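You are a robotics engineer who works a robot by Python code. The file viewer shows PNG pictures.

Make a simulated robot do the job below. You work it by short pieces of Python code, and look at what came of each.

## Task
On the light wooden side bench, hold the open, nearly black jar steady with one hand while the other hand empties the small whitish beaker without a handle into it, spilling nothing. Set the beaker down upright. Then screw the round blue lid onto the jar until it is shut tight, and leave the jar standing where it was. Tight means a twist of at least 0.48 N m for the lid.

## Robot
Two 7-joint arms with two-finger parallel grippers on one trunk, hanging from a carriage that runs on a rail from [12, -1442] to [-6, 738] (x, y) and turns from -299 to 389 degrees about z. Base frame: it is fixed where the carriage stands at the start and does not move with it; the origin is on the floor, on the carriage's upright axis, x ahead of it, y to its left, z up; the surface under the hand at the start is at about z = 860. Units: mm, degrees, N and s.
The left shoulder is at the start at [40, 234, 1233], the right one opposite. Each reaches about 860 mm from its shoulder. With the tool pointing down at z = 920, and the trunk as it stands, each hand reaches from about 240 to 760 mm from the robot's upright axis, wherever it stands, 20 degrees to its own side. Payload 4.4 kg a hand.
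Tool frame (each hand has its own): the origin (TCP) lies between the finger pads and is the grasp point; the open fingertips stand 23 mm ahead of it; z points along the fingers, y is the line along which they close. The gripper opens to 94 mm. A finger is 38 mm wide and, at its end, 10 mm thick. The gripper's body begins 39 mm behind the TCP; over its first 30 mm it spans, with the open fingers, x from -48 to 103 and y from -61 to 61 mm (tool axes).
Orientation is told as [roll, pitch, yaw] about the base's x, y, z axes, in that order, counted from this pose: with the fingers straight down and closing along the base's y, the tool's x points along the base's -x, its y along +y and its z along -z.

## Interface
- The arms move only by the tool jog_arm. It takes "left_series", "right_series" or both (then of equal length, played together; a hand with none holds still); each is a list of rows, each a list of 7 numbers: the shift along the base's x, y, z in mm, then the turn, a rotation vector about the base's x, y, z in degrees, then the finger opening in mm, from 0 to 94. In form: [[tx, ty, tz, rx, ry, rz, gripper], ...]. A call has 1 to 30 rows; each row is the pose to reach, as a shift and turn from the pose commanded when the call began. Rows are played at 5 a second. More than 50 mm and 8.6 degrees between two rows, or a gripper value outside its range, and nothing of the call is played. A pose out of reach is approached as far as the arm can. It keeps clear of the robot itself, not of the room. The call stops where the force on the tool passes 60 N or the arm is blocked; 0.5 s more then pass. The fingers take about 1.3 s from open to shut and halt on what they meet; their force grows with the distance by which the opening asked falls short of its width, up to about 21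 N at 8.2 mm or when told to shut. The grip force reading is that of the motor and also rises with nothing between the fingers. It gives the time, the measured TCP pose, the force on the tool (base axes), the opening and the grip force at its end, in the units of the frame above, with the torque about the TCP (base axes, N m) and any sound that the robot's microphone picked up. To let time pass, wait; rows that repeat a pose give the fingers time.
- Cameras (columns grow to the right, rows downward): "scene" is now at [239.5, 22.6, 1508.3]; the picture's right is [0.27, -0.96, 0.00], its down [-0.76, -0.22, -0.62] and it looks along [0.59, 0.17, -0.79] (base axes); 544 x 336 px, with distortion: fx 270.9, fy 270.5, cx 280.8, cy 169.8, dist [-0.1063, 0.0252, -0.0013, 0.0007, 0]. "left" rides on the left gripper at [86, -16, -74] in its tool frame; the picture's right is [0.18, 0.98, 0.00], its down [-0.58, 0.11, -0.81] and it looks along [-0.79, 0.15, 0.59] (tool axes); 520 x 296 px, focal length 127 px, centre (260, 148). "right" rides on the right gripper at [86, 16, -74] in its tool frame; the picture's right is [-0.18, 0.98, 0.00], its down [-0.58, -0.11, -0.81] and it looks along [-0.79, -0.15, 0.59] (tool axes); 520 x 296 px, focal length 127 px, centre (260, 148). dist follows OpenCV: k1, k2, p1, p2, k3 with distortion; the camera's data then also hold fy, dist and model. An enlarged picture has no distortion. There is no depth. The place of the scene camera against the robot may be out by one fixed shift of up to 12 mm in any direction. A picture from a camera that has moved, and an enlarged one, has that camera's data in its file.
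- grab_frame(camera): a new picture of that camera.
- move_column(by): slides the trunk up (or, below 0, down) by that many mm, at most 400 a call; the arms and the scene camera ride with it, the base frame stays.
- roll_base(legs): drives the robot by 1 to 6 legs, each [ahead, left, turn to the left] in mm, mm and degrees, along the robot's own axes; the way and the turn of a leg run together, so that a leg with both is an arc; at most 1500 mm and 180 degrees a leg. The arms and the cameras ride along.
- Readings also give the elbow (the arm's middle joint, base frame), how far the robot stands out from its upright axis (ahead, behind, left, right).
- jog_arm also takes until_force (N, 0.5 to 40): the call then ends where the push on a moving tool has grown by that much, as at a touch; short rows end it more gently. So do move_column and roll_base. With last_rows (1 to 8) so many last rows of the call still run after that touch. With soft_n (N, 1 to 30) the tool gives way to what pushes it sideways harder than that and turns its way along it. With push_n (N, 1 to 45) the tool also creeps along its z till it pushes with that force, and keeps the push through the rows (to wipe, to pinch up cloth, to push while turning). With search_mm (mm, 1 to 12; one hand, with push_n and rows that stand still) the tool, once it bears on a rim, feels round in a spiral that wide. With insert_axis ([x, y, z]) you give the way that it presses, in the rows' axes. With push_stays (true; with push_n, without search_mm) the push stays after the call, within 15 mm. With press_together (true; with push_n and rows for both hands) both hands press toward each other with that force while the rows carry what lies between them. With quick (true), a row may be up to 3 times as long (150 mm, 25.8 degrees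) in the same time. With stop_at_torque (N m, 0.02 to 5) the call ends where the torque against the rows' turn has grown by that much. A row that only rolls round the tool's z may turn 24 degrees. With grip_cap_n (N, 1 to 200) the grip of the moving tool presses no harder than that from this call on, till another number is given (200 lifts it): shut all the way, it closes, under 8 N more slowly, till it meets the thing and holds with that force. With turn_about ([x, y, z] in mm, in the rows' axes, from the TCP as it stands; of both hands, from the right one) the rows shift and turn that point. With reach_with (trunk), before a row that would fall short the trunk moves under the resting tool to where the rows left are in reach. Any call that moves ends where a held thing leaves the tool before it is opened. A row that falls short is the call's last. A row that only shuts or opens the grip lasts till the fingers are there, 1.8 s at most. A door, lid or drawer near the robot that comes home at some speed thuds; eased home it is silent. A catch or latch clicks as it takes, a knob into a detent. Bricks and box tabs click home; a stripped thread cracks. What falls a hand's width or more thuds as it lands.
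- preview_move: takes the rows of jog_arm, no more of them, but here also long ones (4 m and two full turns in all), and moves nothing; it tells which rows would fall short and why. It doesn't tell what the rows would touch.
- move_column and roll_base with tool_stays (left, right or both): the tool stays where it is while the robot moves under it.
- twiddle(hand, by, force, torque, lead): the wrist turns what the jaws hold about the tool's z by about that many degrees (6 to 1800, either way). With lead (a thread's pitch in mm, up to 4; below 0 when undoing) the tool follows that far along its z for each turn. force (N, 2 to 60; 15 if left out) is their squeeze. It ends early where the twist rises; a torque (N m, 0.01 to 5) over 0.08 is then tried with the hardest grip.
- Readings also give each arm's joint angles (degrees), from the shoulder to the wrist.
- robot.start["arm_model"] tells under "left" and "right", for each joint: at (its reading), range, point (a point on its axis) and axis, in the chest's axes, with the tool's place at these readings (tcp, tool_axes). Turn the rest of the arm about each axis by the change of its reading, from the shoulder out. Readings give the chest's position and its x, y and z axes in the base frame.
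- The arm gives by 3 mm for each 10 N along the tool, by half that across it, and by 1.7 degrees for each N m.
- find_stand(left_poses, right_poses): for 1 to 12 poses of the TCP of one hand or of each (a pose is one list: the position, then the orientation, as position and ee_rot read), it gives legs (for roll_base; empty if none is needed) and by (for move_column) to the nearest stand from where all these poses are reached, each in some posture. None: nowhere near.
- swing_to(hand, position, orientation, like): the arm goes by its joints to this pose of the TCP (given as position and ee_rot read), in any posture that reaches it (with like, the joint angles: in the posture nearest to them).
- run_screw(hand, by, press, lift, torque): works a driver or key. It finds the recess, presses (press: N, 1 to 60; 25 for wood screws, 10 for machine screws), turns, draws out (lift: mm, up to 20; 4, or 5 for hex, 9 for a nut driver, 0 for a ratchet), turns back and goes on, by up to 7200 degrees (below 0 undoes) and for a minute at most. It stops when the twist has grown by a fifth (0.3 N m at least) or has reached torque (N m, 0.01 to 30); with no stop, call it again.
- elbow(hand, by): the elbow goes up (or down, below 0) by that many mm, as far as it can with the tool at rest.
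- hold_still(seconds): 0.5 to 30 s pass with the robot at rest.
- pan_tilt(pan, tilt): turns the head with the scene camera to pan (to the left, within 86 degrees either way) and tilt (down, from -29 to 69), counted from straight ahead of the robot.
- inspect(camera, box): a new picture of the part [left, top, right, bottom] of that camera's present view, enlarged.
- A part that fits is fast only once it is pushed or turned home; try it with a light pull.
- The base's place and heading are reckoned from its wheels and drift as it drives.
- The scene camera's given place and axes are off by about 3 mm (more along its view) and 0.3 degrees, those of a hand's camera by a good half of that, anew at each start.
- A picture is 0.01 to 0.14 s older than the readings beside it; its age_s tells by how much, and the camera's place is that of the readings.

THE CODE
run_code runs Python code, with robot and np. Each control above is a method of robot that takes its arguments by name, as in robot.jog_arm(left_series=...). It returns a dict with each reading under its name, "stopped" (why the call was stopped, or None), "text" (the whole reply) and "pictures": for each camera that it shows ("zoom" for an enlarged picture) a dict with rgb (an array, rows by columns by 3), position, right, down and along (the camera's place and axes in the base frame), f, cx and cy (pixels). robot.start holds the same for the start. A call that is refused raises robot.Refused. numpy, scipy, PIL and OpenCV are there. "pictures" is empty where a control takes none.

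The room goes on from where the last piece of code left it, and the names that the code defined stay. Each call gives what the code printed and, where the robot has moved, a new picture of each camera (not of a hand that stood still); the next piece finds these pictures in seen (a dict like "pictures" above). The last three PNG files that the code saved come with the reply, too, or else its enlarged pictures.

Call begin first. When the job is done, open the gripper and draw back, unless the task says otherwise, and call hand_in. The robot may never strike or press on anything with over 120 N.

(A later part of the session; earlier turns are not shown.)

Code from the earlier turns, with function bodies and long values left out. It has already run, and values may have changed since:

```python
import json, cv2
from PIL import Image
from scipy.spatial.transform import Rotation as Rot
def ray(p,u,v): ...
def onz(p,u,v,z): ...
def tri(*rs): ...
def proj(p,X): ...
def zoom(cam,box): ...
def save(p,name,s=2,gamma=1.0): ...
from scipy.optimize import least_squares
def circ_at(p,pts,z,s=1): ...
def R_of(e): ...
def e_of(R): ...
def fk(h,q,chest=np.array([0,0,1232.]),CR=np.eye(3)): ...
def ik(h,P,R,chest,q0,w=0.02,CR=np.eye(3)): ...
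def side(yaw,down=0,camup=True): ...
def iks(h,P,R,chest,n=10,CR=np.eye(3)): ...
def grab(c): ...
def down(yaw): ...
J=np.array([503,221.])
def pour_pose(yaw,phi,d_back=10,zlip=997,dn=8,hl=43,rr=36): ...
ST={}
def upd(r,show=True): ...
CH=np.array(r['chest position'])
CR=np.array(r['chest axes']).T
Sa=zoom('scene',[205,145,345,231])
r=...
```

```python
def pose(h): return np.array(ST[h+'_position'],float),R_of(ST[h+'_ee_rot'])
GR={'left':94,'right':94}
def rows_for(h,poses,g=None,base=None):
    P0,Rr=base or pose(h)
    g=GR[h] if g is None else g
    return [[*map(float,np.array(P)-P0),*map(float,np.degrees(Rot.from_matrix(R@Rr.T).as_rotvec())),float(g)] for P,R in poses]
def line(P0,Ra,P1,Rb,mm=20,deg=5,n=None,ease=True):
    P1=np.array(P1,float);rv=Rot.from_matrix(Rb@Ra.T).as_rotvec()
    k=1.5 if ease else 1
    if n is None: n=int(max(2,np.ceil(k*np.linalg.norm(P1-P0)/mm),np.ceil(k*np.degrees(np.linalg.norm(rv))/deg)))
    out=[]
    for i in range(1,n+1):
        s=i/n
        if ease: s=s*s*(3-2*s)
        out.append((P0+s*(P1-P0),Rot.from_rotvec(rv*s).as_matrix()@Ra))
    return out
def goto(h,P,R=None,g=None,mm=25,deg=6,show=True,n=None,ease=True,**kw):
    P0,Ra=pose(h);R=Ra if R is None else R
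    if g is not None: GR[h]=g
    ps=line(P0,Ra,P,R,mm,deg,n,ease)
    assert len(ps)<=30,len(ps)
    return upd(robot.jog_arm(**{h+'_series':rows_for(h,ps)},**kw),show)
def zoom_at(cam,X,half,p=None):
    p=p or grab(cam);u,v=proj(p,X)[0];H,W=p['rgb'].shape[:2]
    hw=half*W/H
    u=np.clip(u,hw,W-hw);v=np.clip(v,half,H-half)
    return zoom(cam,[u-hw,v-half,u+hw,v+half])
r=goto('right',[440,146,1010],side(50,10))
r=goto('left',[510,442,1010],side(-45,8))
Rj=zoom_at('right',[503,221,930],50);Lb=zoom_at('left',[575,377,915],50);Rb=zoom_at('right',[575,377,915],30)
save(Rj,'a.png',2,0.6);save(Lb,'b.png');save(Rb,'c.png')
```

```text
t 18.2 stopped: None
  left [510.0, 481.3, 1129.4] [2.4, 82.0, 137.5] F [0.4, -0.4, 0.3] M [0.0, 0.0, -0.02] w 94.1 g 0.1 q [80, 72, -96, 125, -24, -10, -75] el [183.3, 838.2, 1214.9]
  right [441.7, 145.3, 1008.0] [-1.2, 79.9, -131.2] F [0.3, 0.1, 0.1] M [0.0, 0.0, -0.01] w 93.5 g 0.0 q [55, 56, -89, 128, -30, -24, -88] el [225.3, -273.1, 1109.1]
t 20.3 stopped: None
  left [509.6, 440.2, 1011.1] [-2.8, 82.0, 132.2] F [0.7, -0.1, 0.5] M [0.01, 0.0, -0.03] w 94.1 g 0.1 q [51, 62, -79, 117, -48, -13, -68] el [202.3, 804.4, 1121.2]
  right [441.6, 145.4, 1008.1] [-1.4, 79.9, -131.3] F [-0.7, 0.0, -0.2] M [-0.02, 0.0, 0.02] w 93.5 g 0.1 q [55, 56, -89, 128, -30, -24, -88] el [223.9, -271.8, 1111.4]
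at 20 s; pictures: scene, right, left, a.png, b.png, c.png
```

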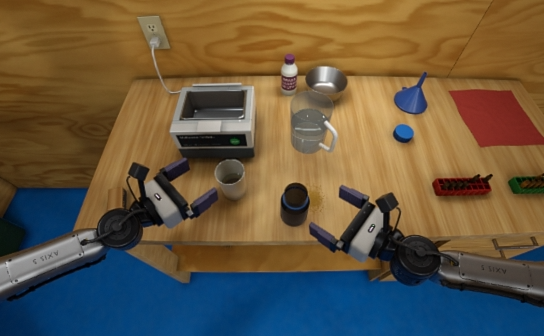

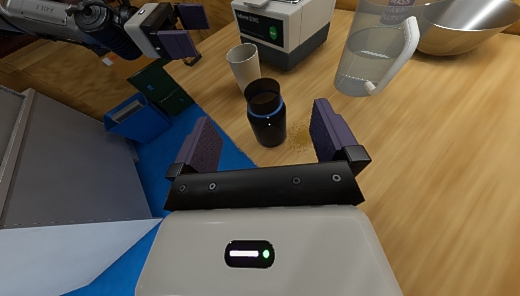

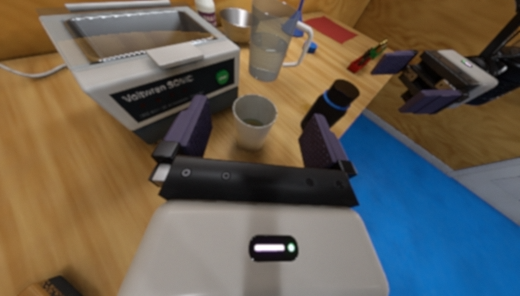

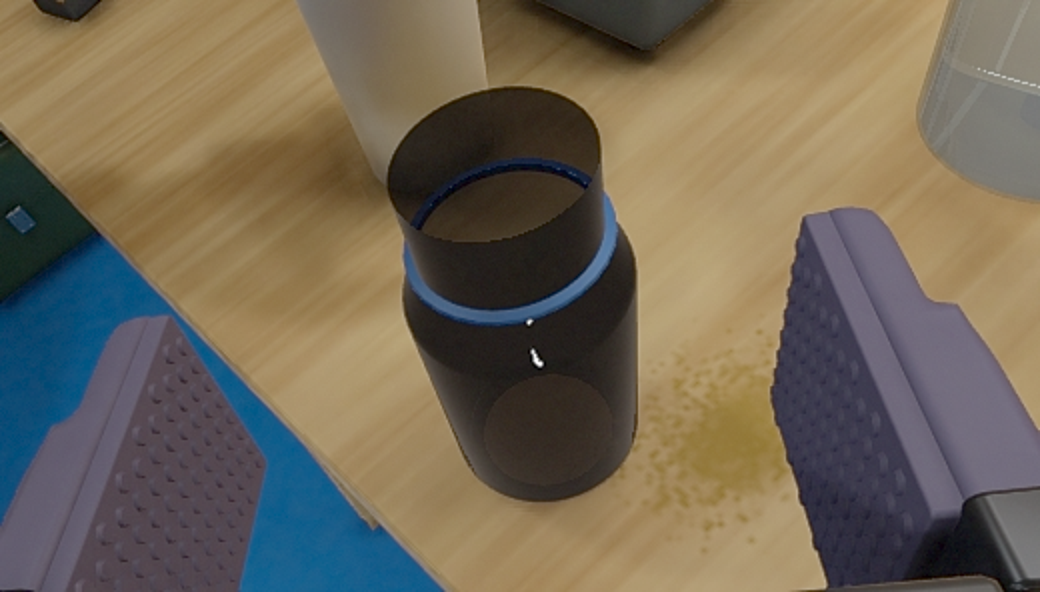

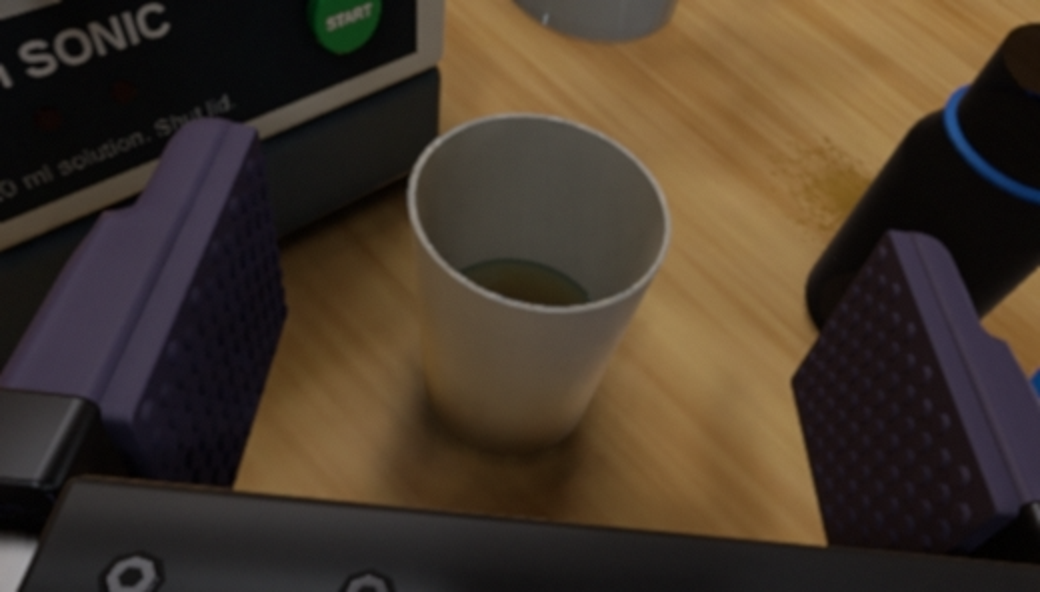

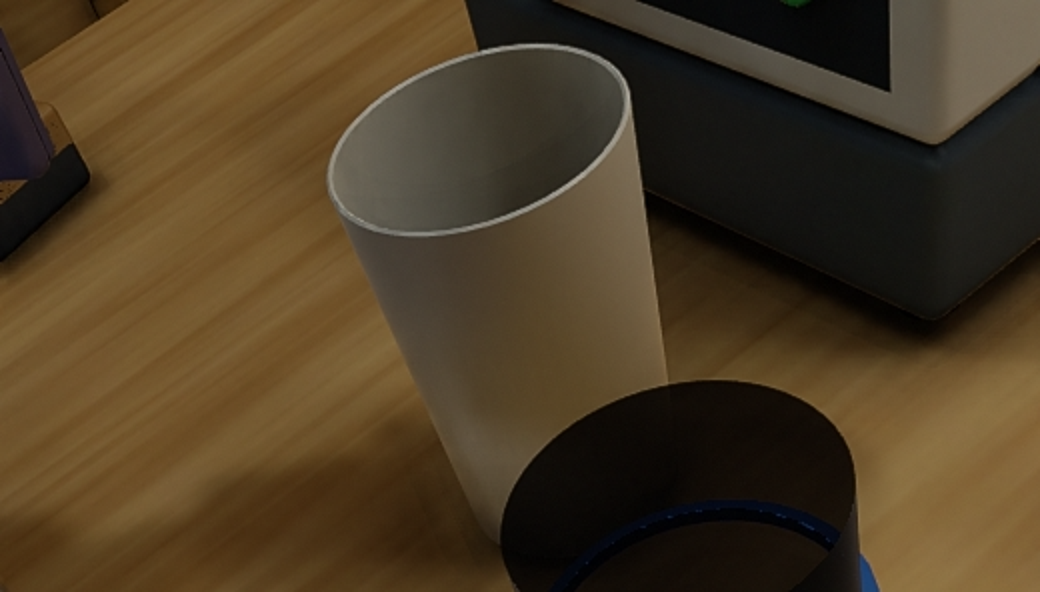

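```python
Lj=zoom_at('left',[503,221,950],28);save(Lj,'a.png',2,0.6)
def fitc(views,x0,s=2):
    def f(a):
        out=[]
        for p,pts in views:
            th=np.linspace(0,2*np.pi,720)
            C=proj(p,np.stack([a[0]+a[3]*np.cos(th),a[1]+a[3]*np.sin(th),a[2]+0*th],1))
            dist=np.linalg.norm(a[:3]-p['position'])/p['f']
            for u,v in pts:
                q=np.array([(u+.5)/s-.5,(v+.5)/s-.5]);i=np.argmin(np.linalg.norm(C-q,axis=1));t=C[(i+1)%719]-C[i-1];t/=np.linalg.norm(t)
                d=q-C[i];out.append((t[0]*d[1]-t[1]*d[0])*dist)
        return np.array(out)
    r=least_squares(f,np.array(x0,float),diff_step=1e-4)
    return r.x,np.abs(r.fun).max().round(2)
bL=[(515,113),(408,195),(555,313),(671,220),(440,137),(620,148),(450,275),(640,283)]
bR=[(545,43),(328,178),(420,237),(631,100),(420,76),(600,57),(350,220),(550,199)]
bS=[(205,91),(77,200),(180,287),(310,175),(110,128),(275,113),(105,260),(275,250)]
print('beaker L+R',fitc([(Lb,bL),(Rb,bR)],[575,377,955,36]))
jR=[(520,86),(387,180),(460,242),(601,145),(430,116),(578,105),(410,226),(560,214)]
jS=[(705,269),(616,350),(708,434),(799,350),(643,291),(772,293),(643,410),(775,408)]
for z in (975,980,985): print(z,circ_at(Rj,jR,z,2),circ_at(Sa,jS,z,2))
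for z in (950,955,960): print(z,circ_at(Lb,bL,z,2),circ_at(Rb,bR,z,2),circ_at(Sa,bS,z,2))
for z in (855,860,865): print('bottom',z,circ_at(Rj,[(545,501),(480,480),(600,484),(630,450),(510,496)],z,2))
```

```text
beaker L+R (array([574.72, 375.8 , 953.79,  36.17]), np.float64(1.09))
975 (array([506.31, 226.41,  27.48]), np.float64(0.5865908240671835)) (array([507.45, 218.85,  26.4 ]), np.float64(0.31740105046585754))
980 (array([502.84, 221.26,  26.44]), np.float64(0.564354629100702)) (array([504.84, 219.19,  26.15]), np.float64(0.3143764548805983))
985 (array([499.37, 216.12,  25.39]), np.float64(0.5421184338384464)) (array([502.23, 219.52,  25.9 ]), np.float64(0.3113518593043949))
950 (array([577.47, 372.8 ,  37.02]), np.float64(0.8552190311490193)) (array([578.53, 382.86,  37.12]), np.float64(0.673491792617682)) (array([579.38, 376.46,  36.29]), np.float64(0.25399488231894907))
955 (array([574.27, 376.74,  35.83]), np.float64(0.8277023309671279)) (array([573.31, 373.55,  35.94]), np.float64(0.6520293387462033)) (array([576.23, 375.35,  35.96]), np.float64(0.25168457781095555))
960 (array([571.07, 380.68,  34.64]), np.float64(0.8001856311825293)) (array([568.09, 364.24,  34.75]), np.float64(0.6305668846771084)) (array([573.08, 374.24,  35.63]), np.float64(0.24937427318651828))
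bottom 855 (array([504.8 , 224.19,  35.73]), np.float64(0.22912114068034128))
bottom 860 (array([503.01, 221.54,  35.02]), np.float64(0.2245732807016836))
bottom 865 (array([501.23, 218.89,  34.31]), np.float64(0.22002542195659203))
at 20 s; pictures: a.png
```

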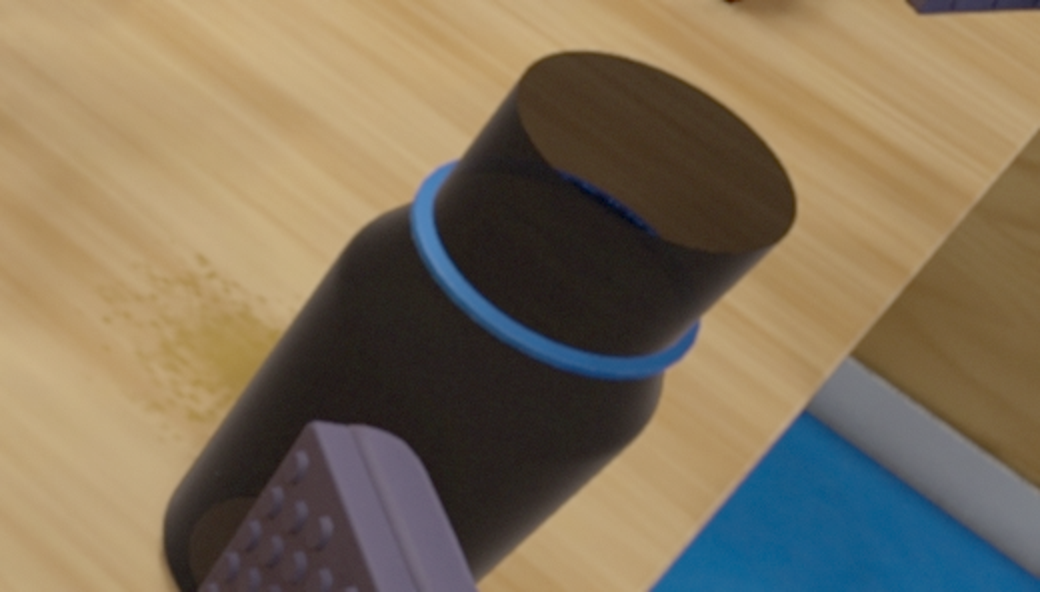

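```python
jL=[(585,50),(517,97),(560,172),(730,253),(797,208),(680,73),(765,143),(650,231)]
jc,e=fitc([(Rj,jR),(Lj,jL)],[503,221,980,26]);print('jar L+R',jc,e)
JC=jc.copy();BC=np.array([574.7,375.8,953.8,36.2])
RJ=side(50,10);uR=np.array([np.cos(np.radians(50)),np.sin(np.radians(50)),0])
PJ=np.r_[JC[:2],911]-8*uR
r=goto('right',PJ-75*uR+[0,0,25],RJ,mm=15)
r=goto('right',PJ-62*uR+[0,0,2],RJ,mm=10,until_force=6)
p=zoom_at('right',[503,221,930],75);save(p,'a.png',2,0.6)
```

```text
jar L+R [501.63 218.89 982.33  25.94] 0.89
t 22.5 stopped: None
  left [509.5, 439.8, 1011.2] [-2.8, 82.0, 132.3] F [-0.9, -0.6, -0.5] M [0.01, 0.02, 0.02] w 94.1 g 0.1 q [51, 62, -79, 117, -48, -13, -68] el [202.3, 804.4, 1121.2]
  right [445.0, 155.4, 938.5] [0.4, 79.9, -129.6] F [-0.3, -0.8, -0.1] M [-0.02, -0.02, -0.01] w 93.5 g 0.1 q [42, 51, -82, 119, -44, -19, -83] el [211.2, -252.4, 1051.2]
t 24.4 stopped: None
  left [509.6, 439.9, 1011.3] [-2.9, 82.1, 132.2] F [0.0, 0.7, -0.3] M [0.01, 0.01, 0.01] w 94.1 g 0.0 q [51, 62, -79, 117, -48, -13, -68] el [207.9, 804.6, 1121.0]
  right [457.7, 165.9, 911.8] [0.4, 79.9, -129.6] F [0.0, 0.4, 0.7] M [0.01, 0.02, 0.01] w 93.5 g 0.0 q [38, 47, -79, 113, -49, -16, -81] el [209.3, -236.2, 1033.7]
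at 24 s; pictures: scene, right, a.png
```

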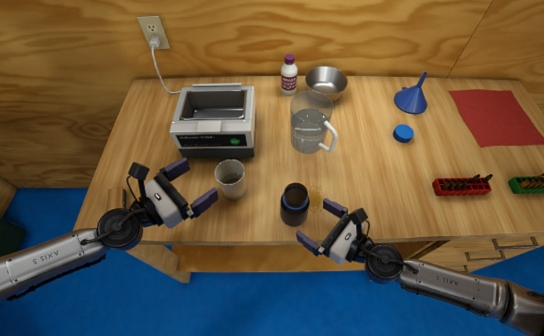

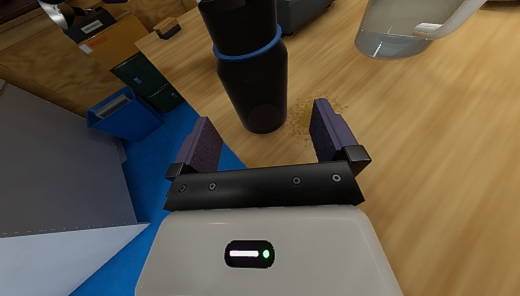

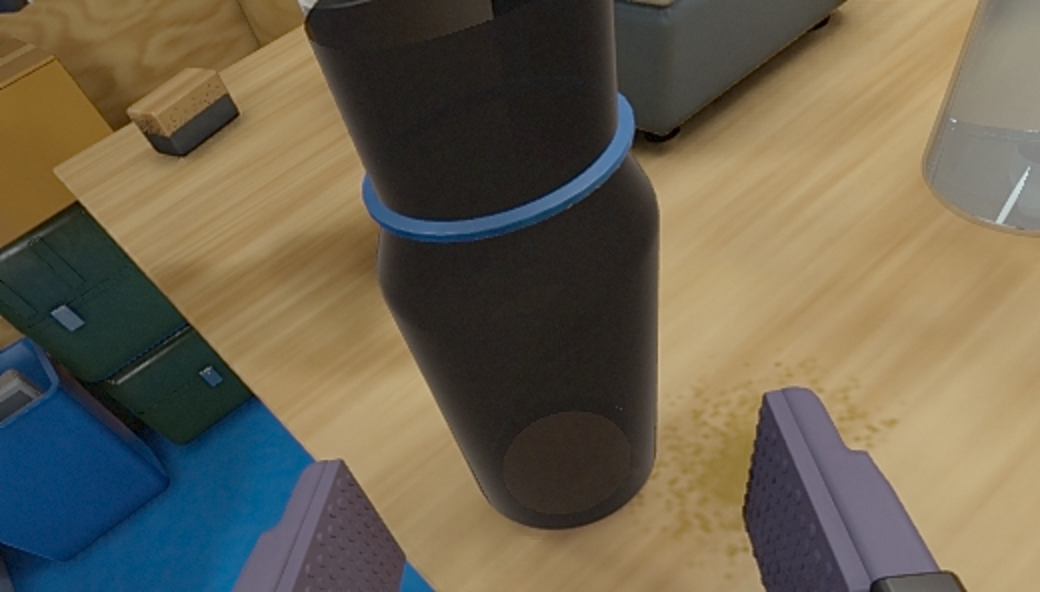

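```python
def overlay(p,curves,name,s=2,gamma=0.7):
    im=(255*(p['rgb']/255.)**gamma).astype(np.uint8)
    im=np.array(Image.fromarray(im).resize((im.shape[1]*s,im.shape[0]*s),Image.BICUBIC))
    for X,col in curves:
        X=np.atleast_2d(X);ok=(X-p['position'])@p['along']>5
        for u,v in (proj(p,X[ok])+.5)*s-.5:
            if abs(u)<5000 and abs(v)<5000: cv2.circle(im,(int(round(u)),int(round(v))),1 if len(X)>1 else 3,col,-1)
    Image.fromarray(im).save(name)
def circle(c,r,ax=(0,0,1),n=60):
    ax=np.array(ax,float);a=np.cross(ax,[1,.1,0.2]);a/=np.linalg.norm(a);b=np.cross(ax,a);th=np.linspace(0,2*np.pi,n,endpoint=False)
    return np.array(c,float)+r*(np.outer(np.cos(th),a)+np.outer(np.sin(th),b))
def jarcurves(): return [(circle([*JC[:2],z],r),c) for z,r,c in ((JC[2],26,(255,0,0)),(957,29,(0,255,0)),(940,35,(255,255,0)),(866,35,(255,255,0)))]
Rj2=p
overlay(p,jarcurves(),'a.png',2,0.6)
print(fitc([(Rj2,[(362,190),(450,241),(635,125),(390,228),(540,220),(605,180)]),(Lj,[(411,210),(440,278),(530,353),(620,380),(690,350),(440,166)]),(Rj,[(404,258),(440,312),(485,324),(560,311),(617,230),(603,277)])],[502,219,957,29]))
```

```text
(array([502.  , 218.96, 957.57,  29.34]), np.float64(1.24))
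at 24 s; pictures: a.png
```

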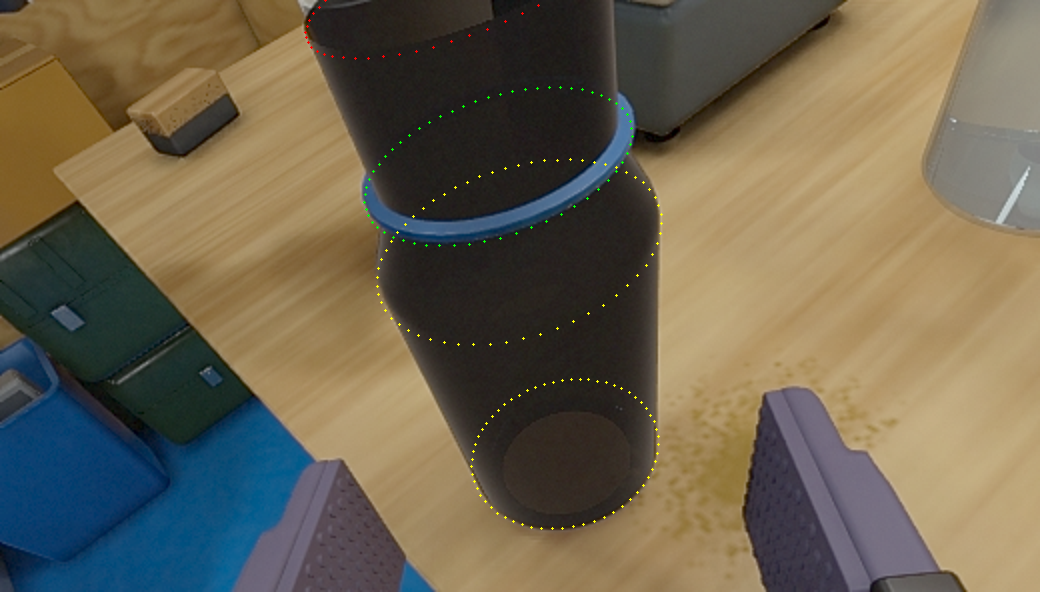

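```python
JC[:2]=[501.9,219.0]
PJ=np.r_[JC[:2],911]-9*uR
r=goto('right',PJ,RJ,mm=8,until_force=4)
if r['stopped'] is None:
    if np.linalg.norm(pose('right')[0]-PJ)>1: r=goto('right',PJ,RJ,n=3)
    r=upd(robot.jog_arm(right_series=[[0,0,0,0,0,0,78]]*2))
    p=grab('right');save(p,'a.png')
```

```text
t 27.8 stopped: None
  left [509.6, 439.8, 1011.2] [-2.9, 81.9, 132.3] F [-0.6, -0.1, 1.6] M [0.01, 0.02, 0.0] w 94.1 g 0.1 q [51, 62, -79, 117, -48, -13, -68] el [207.9, 804.6, 1121.0]
  right [496.7, 211.6, 911.6] [0.4, 79.9, -129.6] F [0.6, 0.6, -0.1] M [0.01, 0.03, 0.02] w 93.5 g 0.2 q [44, 39, -83, 106, -43, -18, -84] el [251.8, -195.5, 1026.0]
t 28.8 stopped: None
  left [509.6, 440.0, 1011.3] [-2.9, 81.9, 132.2] F [-0.5, -0.5, -0.2] M [-0.01, 0.03, 0.02] w 94.1 g 0.0 q [51, 62, -79, 117, -48, -13, -68] el [204.2, 805.1, 1118.3]
  right [496.7, 211.7, 911.6] [0.4, 79.9, -129.6] F [0.1, -1.1, -0.1] M [0.0, 0.02, 0.0] w 78.2 g 0.0 q [44, 39, -83, 106, -43, -18, -84] el [251.8, -195.5, 1026.0]
at 29 s; pictures: scene, right, a.png
```

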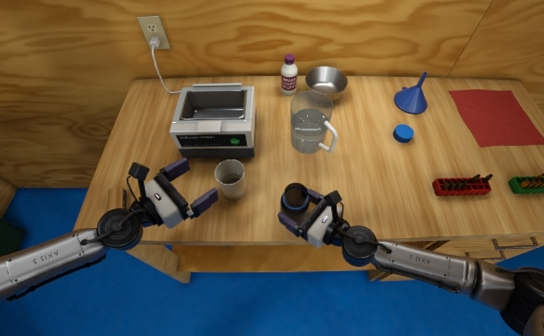

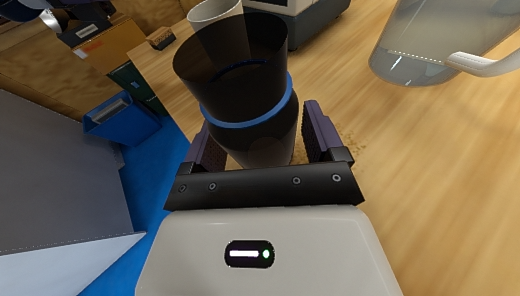

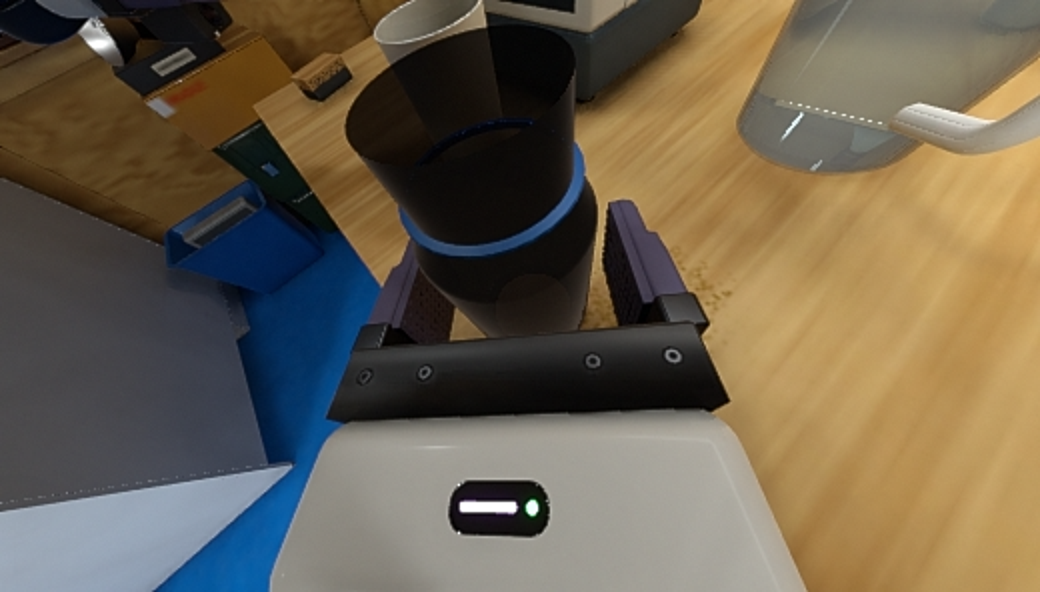

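```python
r=upd(robot.jog_arm(right_series=[[0,0,0,0,0,0,g] for g in (74,71,68,65,62,58,58)]));GR['right']=58
Rh=grab('right');overlay(Rh,jarcurves(),'a.png',2,0.6)
RB=side(-45,8);uL=np.array([1,-1,0])/2**.5
PB=np.r_[BC[:2],911]-9*uL
r=goto('left',PB-75*uL+[0,0,25],RB,mm=15,show=False)
r=goto('left',PB-62*uL+[0,0,1],RB,mm=10,until_force=6)
def beakcurves(): return [(circle([*BC[:2],z],r),c) for z,r,c in ((BC[2],36.2,(255,0,0)),(864,32,(255,255,0)))]
Lb2=zoom_at('left',[575,376,915],75);overlay(Lb2,beakcurves(),'b.png')
```

```text
t 30.6 stopped: None
  left [509.6, 440.0, 1011.3] [-2.9, 81.9, 132.2] F [-0.3, 0.4, -0.8] M [-0.01, -0.02, 0.0] w 94.1 g 0.1 q [51, 62, -79, 117, -48, -13, -68] el [204.2, 805.1, 1118.3]
  right [496.6, 211.7, 911.5] [0.4, 79.9, -129.6] F [0.0, -0.1, -0.8] M [-0.02, 0.02, -0.04] w 65.0 g 18.3 q [44, 39, -83, 106, -43, -18, -84] el [251.8, -195.5, 1026.0]
t 34.5 stopped: None
  left [525.9, 426.1, 911.8] [-1.6, 82.2, 133.3] F [0.3, -0.2, -0.2] M [0.0, 0.01, 0.02] w 94.1 g 0.0 q [21, 46, -48, 103, -73, 3, -62] el [161.5, 742.1, 991.3]
  right [496.6, 211.6, 911.5] [0.4, 79.9, -129.6] F [0.2, -0.4, 1.3] M [0.0, 0.04, 0.0] w 65.0 g 18.3 q [44, 39, -83, 106, -43, -18, -84] el [255.6, -192.3, 1027.2]
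at 35 s; pictures: scene, right, left, a.png, b.png
```

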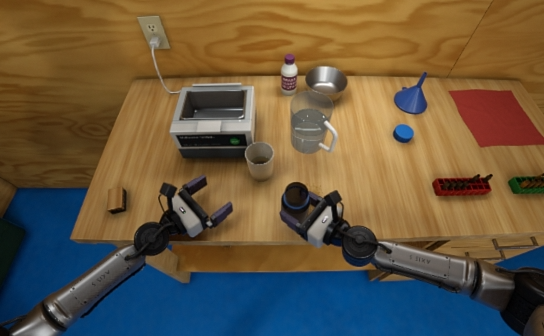

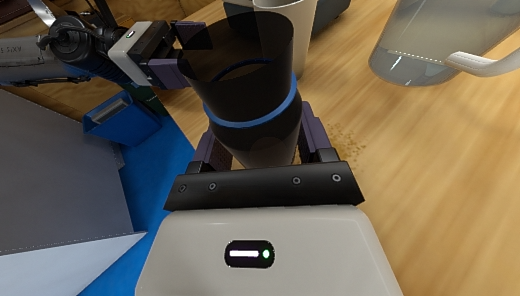

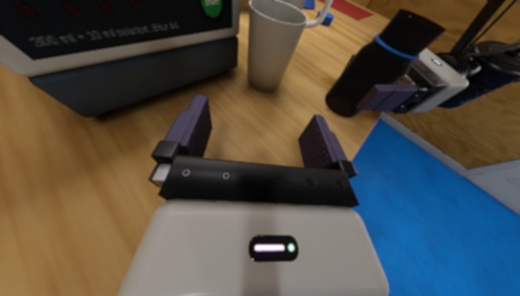

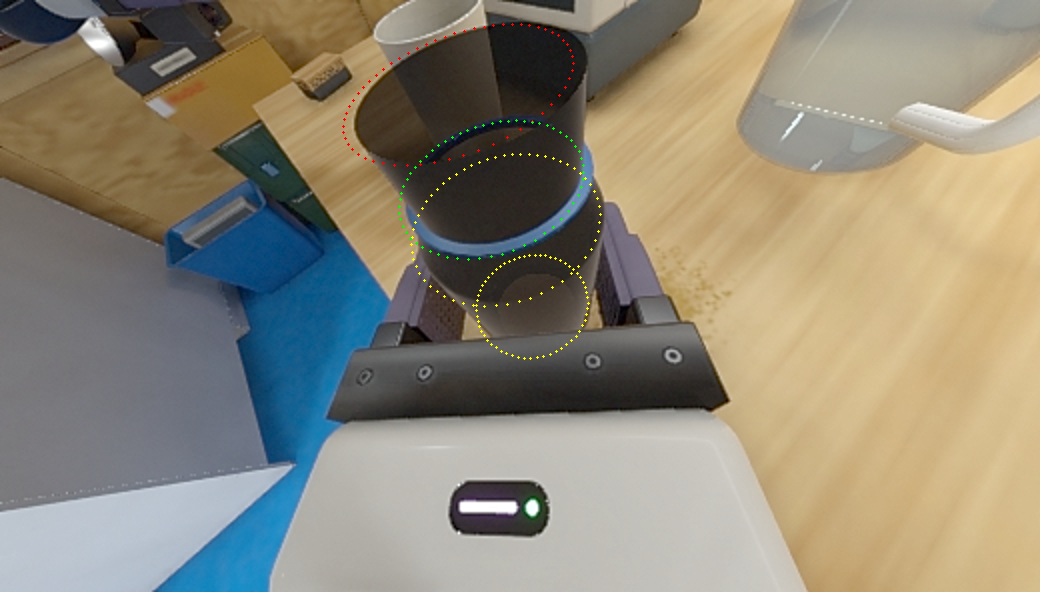

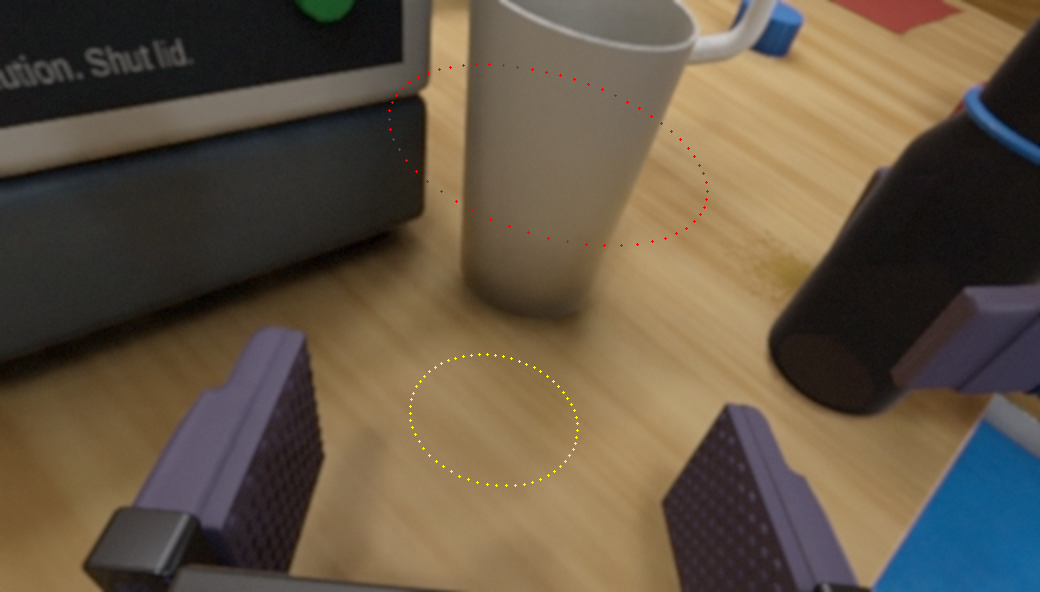

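```python
print(r['text'])
S1=zoom('scene',[190,125,350,224]);save(S1,'a.png')
r=upd(robot.hold_still(seconds=1.5),False)
S2=zoom('scene',[215,130,305,186]);save(S2,'b.png')
```

```text
clock: 34.5
left_position: [525.9, 426.1, 911.8]
left_ee_rot: [-1.6, 82.2, 133.3]
left_ft_force: [0.3, -0.2, -0.2]
left_moment: [0.0, 0.01, 0.02]
left_width: 94.1
left_gripper_force: 0.0
left_joint angles: [21.0, 45.6, -48.4, 102.7, -73.0, 3.0, -61.8]
left_elbow: [161.5, 742.1, 991.3]
right_position: [496.6, 211.6, 911.5]
right_ee_rot: [0.4, 79.9, -129.6]
right_ft_force: [0.2, -0.4, 1.3]
right_moment: [0.0, 0.04, 0.0]
right_width: 65.0
right_gripper_force: 18.3
right_joint angles: [44.5, 39.3, -83.2, 105.8, -43.2, -18.0, -83.5]
right_elbow: [255.6, -192.3, 1027.2]
left joints allow a turn about the tool's z of: [120.0, -360.0]
trunk travel left (down, up): [-461.0, 309.0]
robot x, y, heading: [-6.0, 256.1, -0.3]
stands out: [585.0, 94.0, 570.0, 518.0]
chest position: [-1.7, 256.4, 1243.9]
chest axes: [[1.0, -0.0061, 0.0], [0.0061, 1.0, 0.0], [0.0, 0.0, 1.0]]
head pan, tilt: [0.0, 58.0]
at 36 s; pictures: scene, a.png, b.png
```

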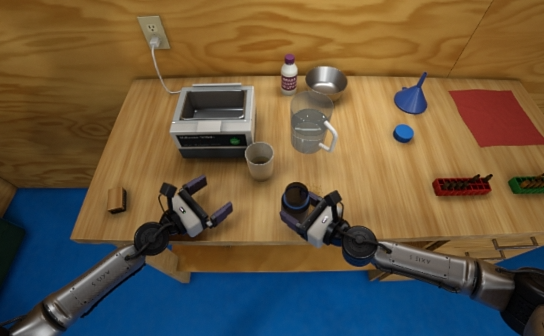

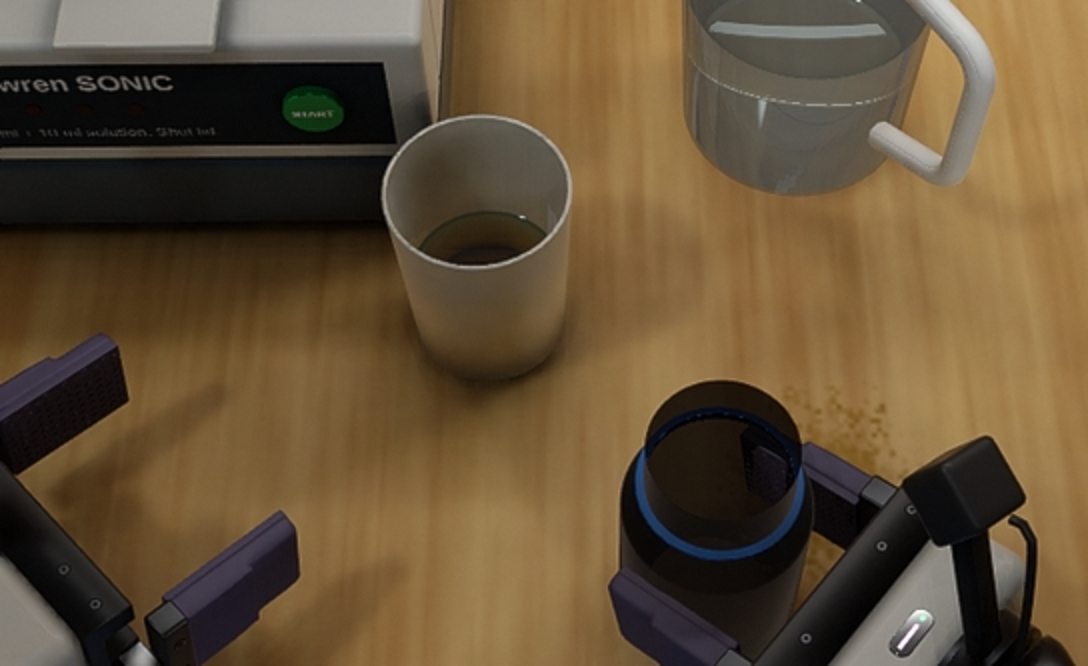

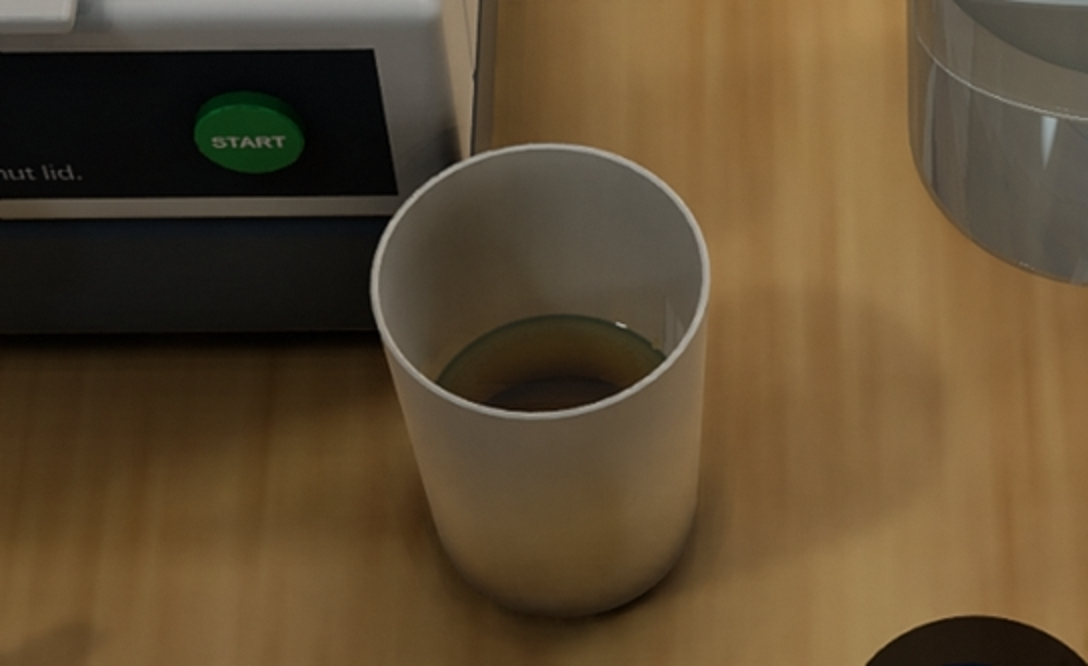

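```python
bS2=[(545,143),(371,290),(535,419),(710,275),(425,183),(665,180),(420,380),(665,373)]
print('scene new',circ_at(S2,bS2,953.8,2),'scene old',circ_at(Sa,bS,953.8,2))
print('liq', [ (z,circ_at(S2,[(437,382),(490,333),(560,314),(620,324),(665,355)],z,2)[0]) for z in (888,892,896)])
print('left, bottom',circ_at(Lb2,[(462,265),(480,299),(535,320),(580,308)],864,2))
Lb3=zoom_at('left',[625,310,925],55);save(Lb3,'a.png')
Rh2=zoom_at('right',[502,219,970],60);save(Rh2,'b.png',2,0.6)
Lj2=zoom_at('left',[502,219,960],28);save(Lj2,'c.png',2,0.6)
Snow=grab('scene')
for n,(u,v,z) in dict(bathFL=(180,157,862),bathFR=(252,157,862),jugbase=(307,136,860),handle=(332,149,890)).items(): print(n,onz(Snow,u,v,z))
```

```text
scene new (array([630.87, 305.05,  36.32]), np.float64(0.30139744361180476)) scene old (array([576.98, 375.62,  36.04]), np.float64(0.25223905077717745))
liq [(888, array([635.64, 305.63,  31.26])), (892, array([633.06, 305.29,  31.06])), (896, array([630.47, 304.96,  30.86]))]
left, bottom (array([628.36, 306.57,  29.95]), np.float64(0.10095320093799742))
bathFL [684.61 548.91 862.  ]
bathFR [682.69 335.   862.  ]
jugbase [761.57 170.01 860.  ]
handle [689.53 105.34 890.  ]
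at 36 s; pictures: a.png, b.png, c.png
```

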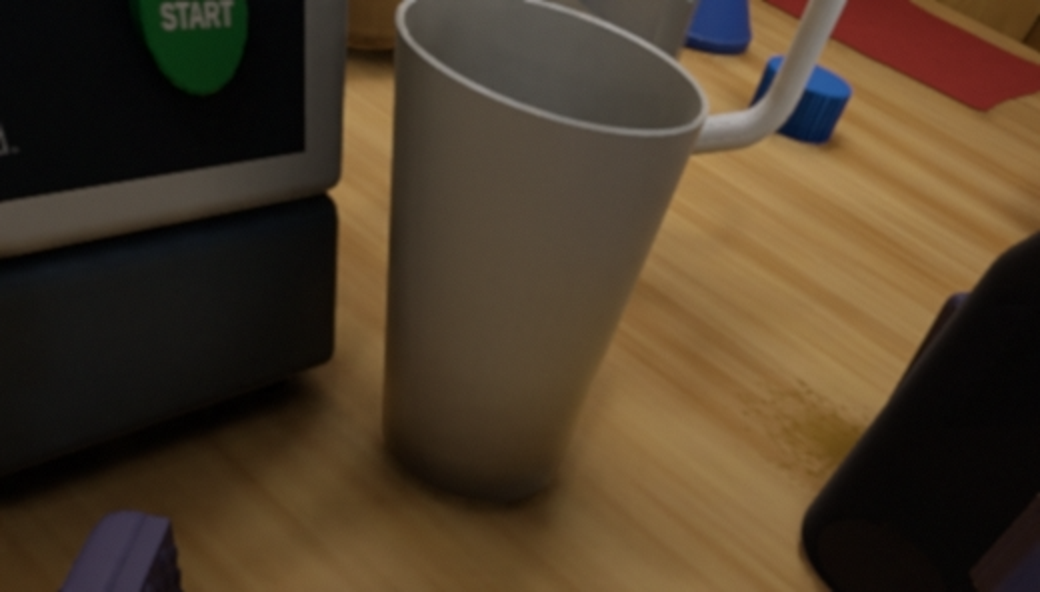

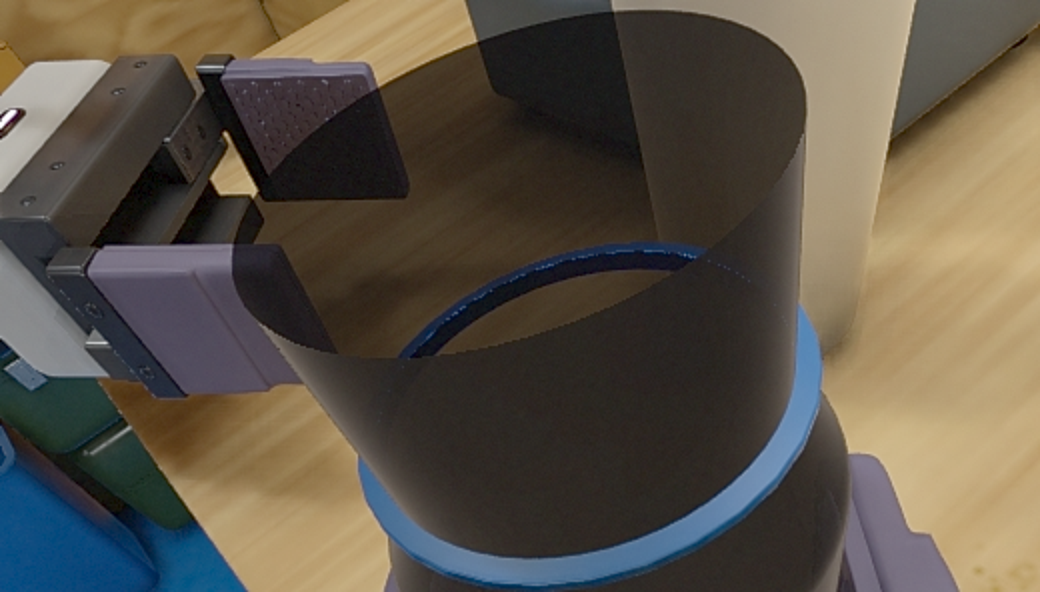

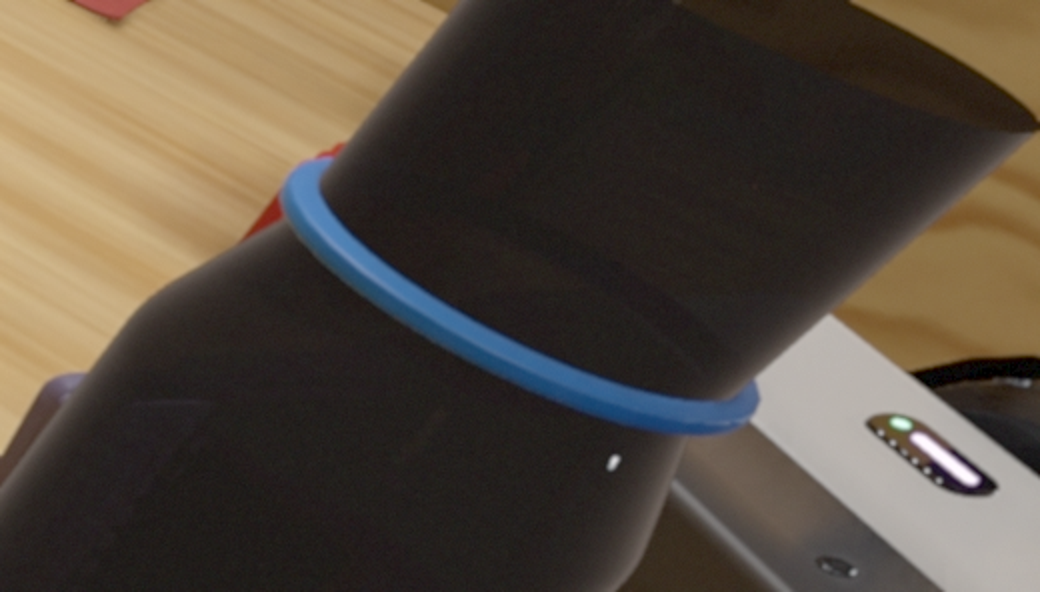

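```python
print('beaker left',circ_at(Lb3,[(396,22),(430,70),(520,115),(630,137),(708,110),(670,58),(560,4)],953.8,2))
jR2=[(660,10),(806,105),(760,210),(650,288),(500,342),(380,359),(270,330),(234,260),(290,155),(440,58),(760,35)]
print('jar right',circ_at(Rh2,jR2,982.3,2))
print('ring',fitc([(Rh2,[(359,470),(400,545),(520,586),(680,556),(790,462),(822,370),(630,242)]),(Lj2,[(281,195),(300,240),(420,332),(560,405),(690,435),(760,405)])],[502,219,957,29]))
BC0=BC.copy()
BC[:2]=[628.4,305.5]
yawL=-28;dnL=10
RB=side(yawL,dnL);uL=np.array([np.cos(np.radians(yawL)),np.sin(np.radians(yawL)),0])
PB=np.r_[BC[:2],911]-10*uL
r=goto('left',PB-66*uL+[0,0,3],RB,g=90,mm=10,deg=3,until_force=4)
Lb4=zoom_at('left',[*BC[:2],915],75);overlay(Lb4,beakcurves(),'a.png')
```

```text
beaker left (array([638.27, 294.77,  40.07]), np.float64(2.1639808256185518))
jar right (array([503.82, 216.59,  25.85]), np.float64(0.36210755864318145))
ring (array([503.17, 216.1 , 959.27,  29.17]), np.float64(1.91))
t 40.4 stopped: None
  left [559.7, 342.4, 914.3] [0.7, 80.2, 152.5] F [0.7, -0.5, 0.0] M [0.02, -0.01, 0.04] w 90.4 g 0.0 q [47, 38, -84, 102, -38, -38, -81] el [272.1, 695.3, 1034.2]
  right [496.7, 211.7, 911.5] [0.4, 79.9, -129.6] F [-0.5, 0.0, -0.2] M [-0.03, 0.01, 0.01] w 65.0 g 18.0 q [44, 39, -83, 106, -43, -18, -84] el [255.1, -194.1, 1027.7]
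at 40 s; pictures: scene, left, a.png
```

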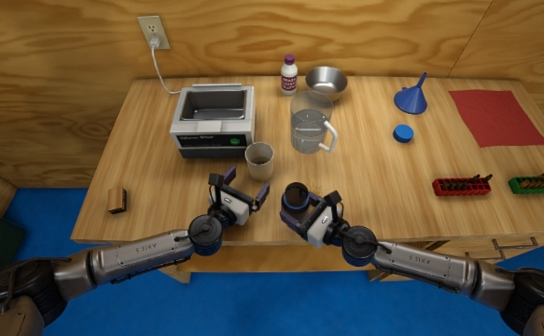

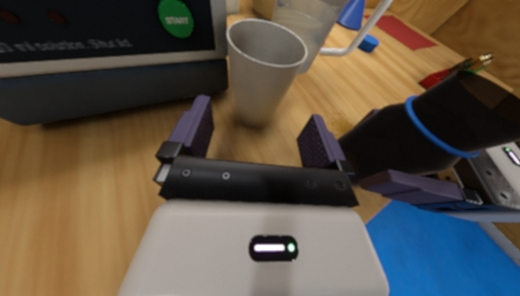

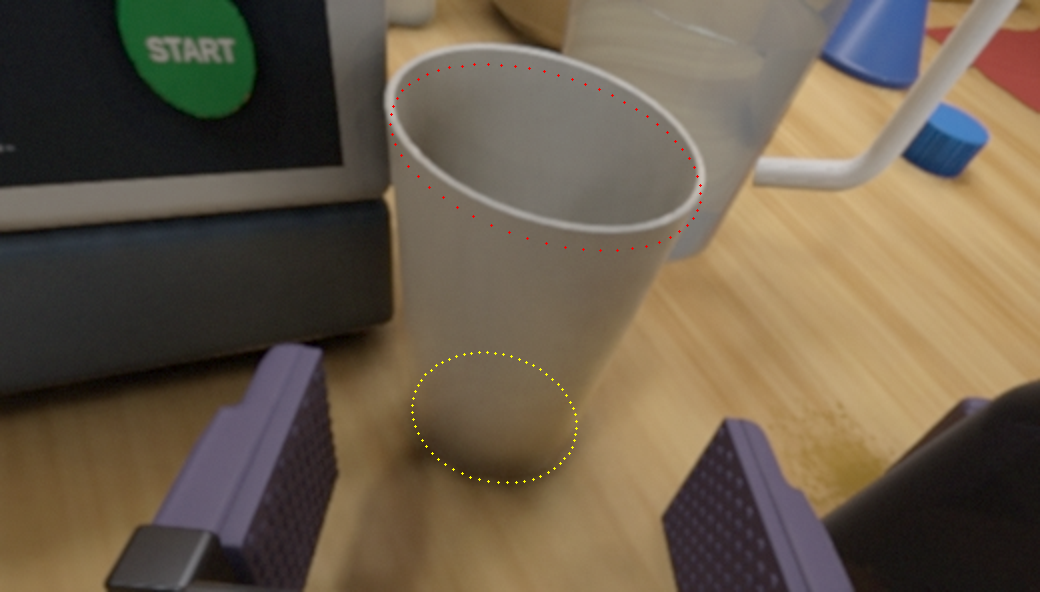

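```python
b4=[(470,43),(384,100),(420,170),(520,218),(620,234),(690,210),(706,175),(670,108),(580,60),(410,60)]
b3=[(396,22),(430,70),(520,115),(630,137),(708,110),(670,58),(560,4)]
for z in (954,957,960): print(z,circ_at(Lb4,b4,z,2),circ_at(Lb3,b3,z,2),circ_at(S2,bS2,z,2))
print(fitc([(Lb4,b4),(Lb3,b3)],[628,305,957,36]))
print(fitc([(Lb4,b4),(Lb3,b3),(S2,bS2)],[628,305,957,36]))
Rb2=zoom_at('right',[*BC[:2],915],40);overlay(Rb2,beakcurves(),'a.png')
S3=zoom('scene',[215,130,305,186]);overlay(S3,beakcurves(),'b.png')
```

```text
954 (array([635.75, 301.28,  39.34]), np.float64(1.4191848512182332)) (array([637.75, 295.44,  39.92]), np.float64(2.156083085892199)) (array([630.72, 305.03,  36.31]), np.float64(0.3012891249344065))
957 (array([629.71, 305.38,  37.35]), np.float64(1.347508847020329)) (array([629.82, 305.61,  37.73]), np.float64(2.0376169820277354)) (array([628.58, 304.76,  36.11]), np.float64(0.2996643407613817))
960 (array([623.67, 309.47,  35.36]), np.float64(1.2758328440597353)) (array([621.9 , 315.77,  35.54]), np.float64(1.9191508786810445)) (array([626.44, 304.49,  35.92]), np.float64(0.29803955669039794))
(array([629.28, 305.84, 957.  ,  36.89]), np.float64(1.51))
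(array([629.34, 305.46, 956.85,  36.72]), np.float64(1.65))
at 40 s; pictures: a.png, b.png
```

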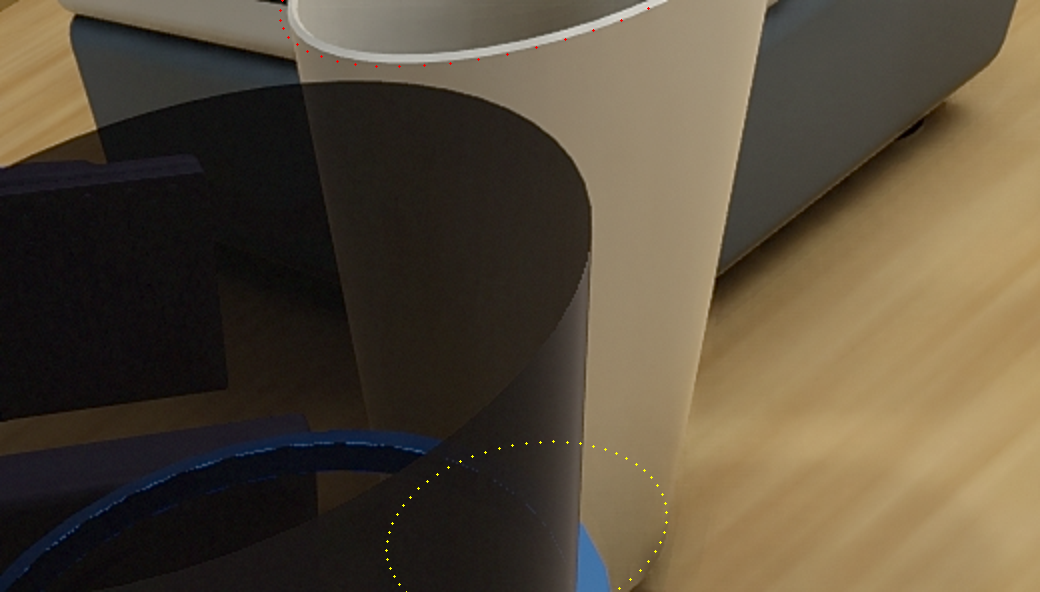

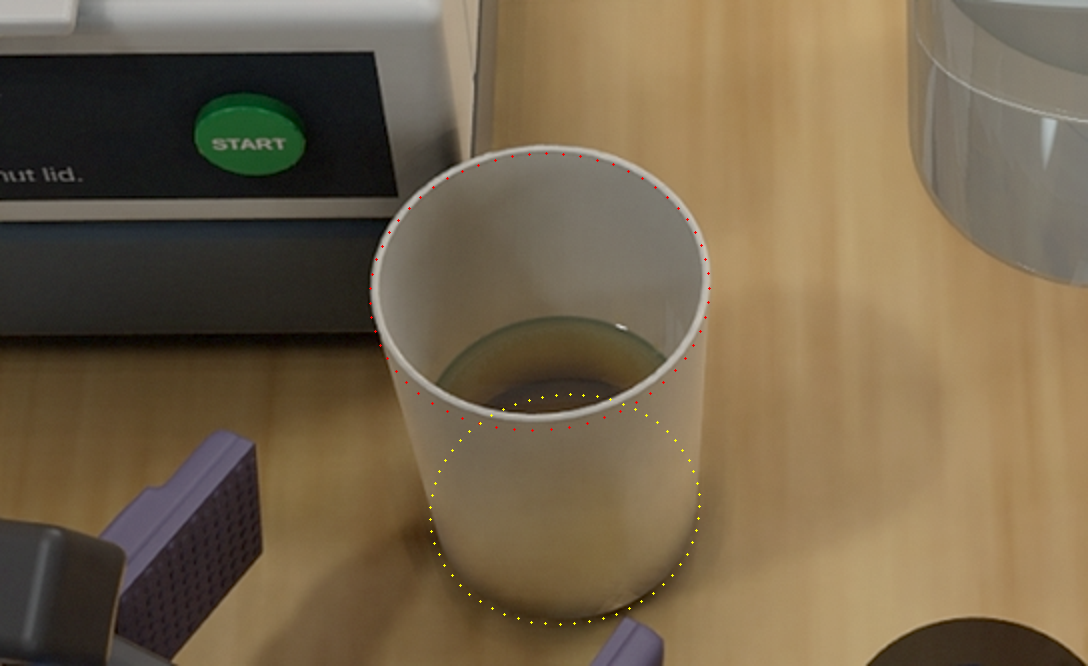

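```python
BC=np.array([629.2,305.2,956,36.3])
PB=np.r_[BC[:2],911]-10*uL
r=goto('left',PB,RB,g=88,mm=8,until_force=3)
if r['stopped'] is None and np.linalg.norm(pose('left')[0]-PB)>1: r=goto('left',PB,RB,n=3)
p=grab('left');overlay(p,beakcurves(),'a.png')
S3=zoom('scene',[215,130,305,186]);overlay(S3,beakcurves(),'b.png')
```

```text
t 43.9 stopped: None
  left [622.7, 310.1, 910.1] [2.1, 79.8, 154.4] F [0.3, 0.3, -0.3] M [-0.02, 0.0, 0.01] w 88.1 g 0.0 q [51, 29, -83, 88, -36, -33, -80] el [307.3, 645.6, 1033.2]
  right [496.7, 211.6, 911.5] [0.4, 79.9, -129.6] F [-0.1, -0.9, 0.9] M [0.01, -0.01, 0.02] w 65.0 g 17.8 q [44, 39, -83, 106, -43, -18, -84] el [255.1, -194.1, 1027.7]
t 44.8 stopped: None
  left [619.9, 308.8, 911.7] [-2.0, 80.1, 149.9] F [-0.9, 0.0, -0.5] M [0.0, 0.04, -0.02] w 88.1 g 0.0 q [51, 30, -84, 89, -36, -33, -81] el [308.2, 647.7, 1031.9]
  right [496.7, 211.7, 911.5] [0.4, 79.9, -129.6] F [0.0, 0.3, 0.7] M [0.03, -0.02, 0.01] w 65.0 g 17.7 q [44, 39, -83, 106, -43, -18, -84] el [255.1, -194.1, 1027.7]
at 45 s; pictures: scene, left, a.png, b.png
```

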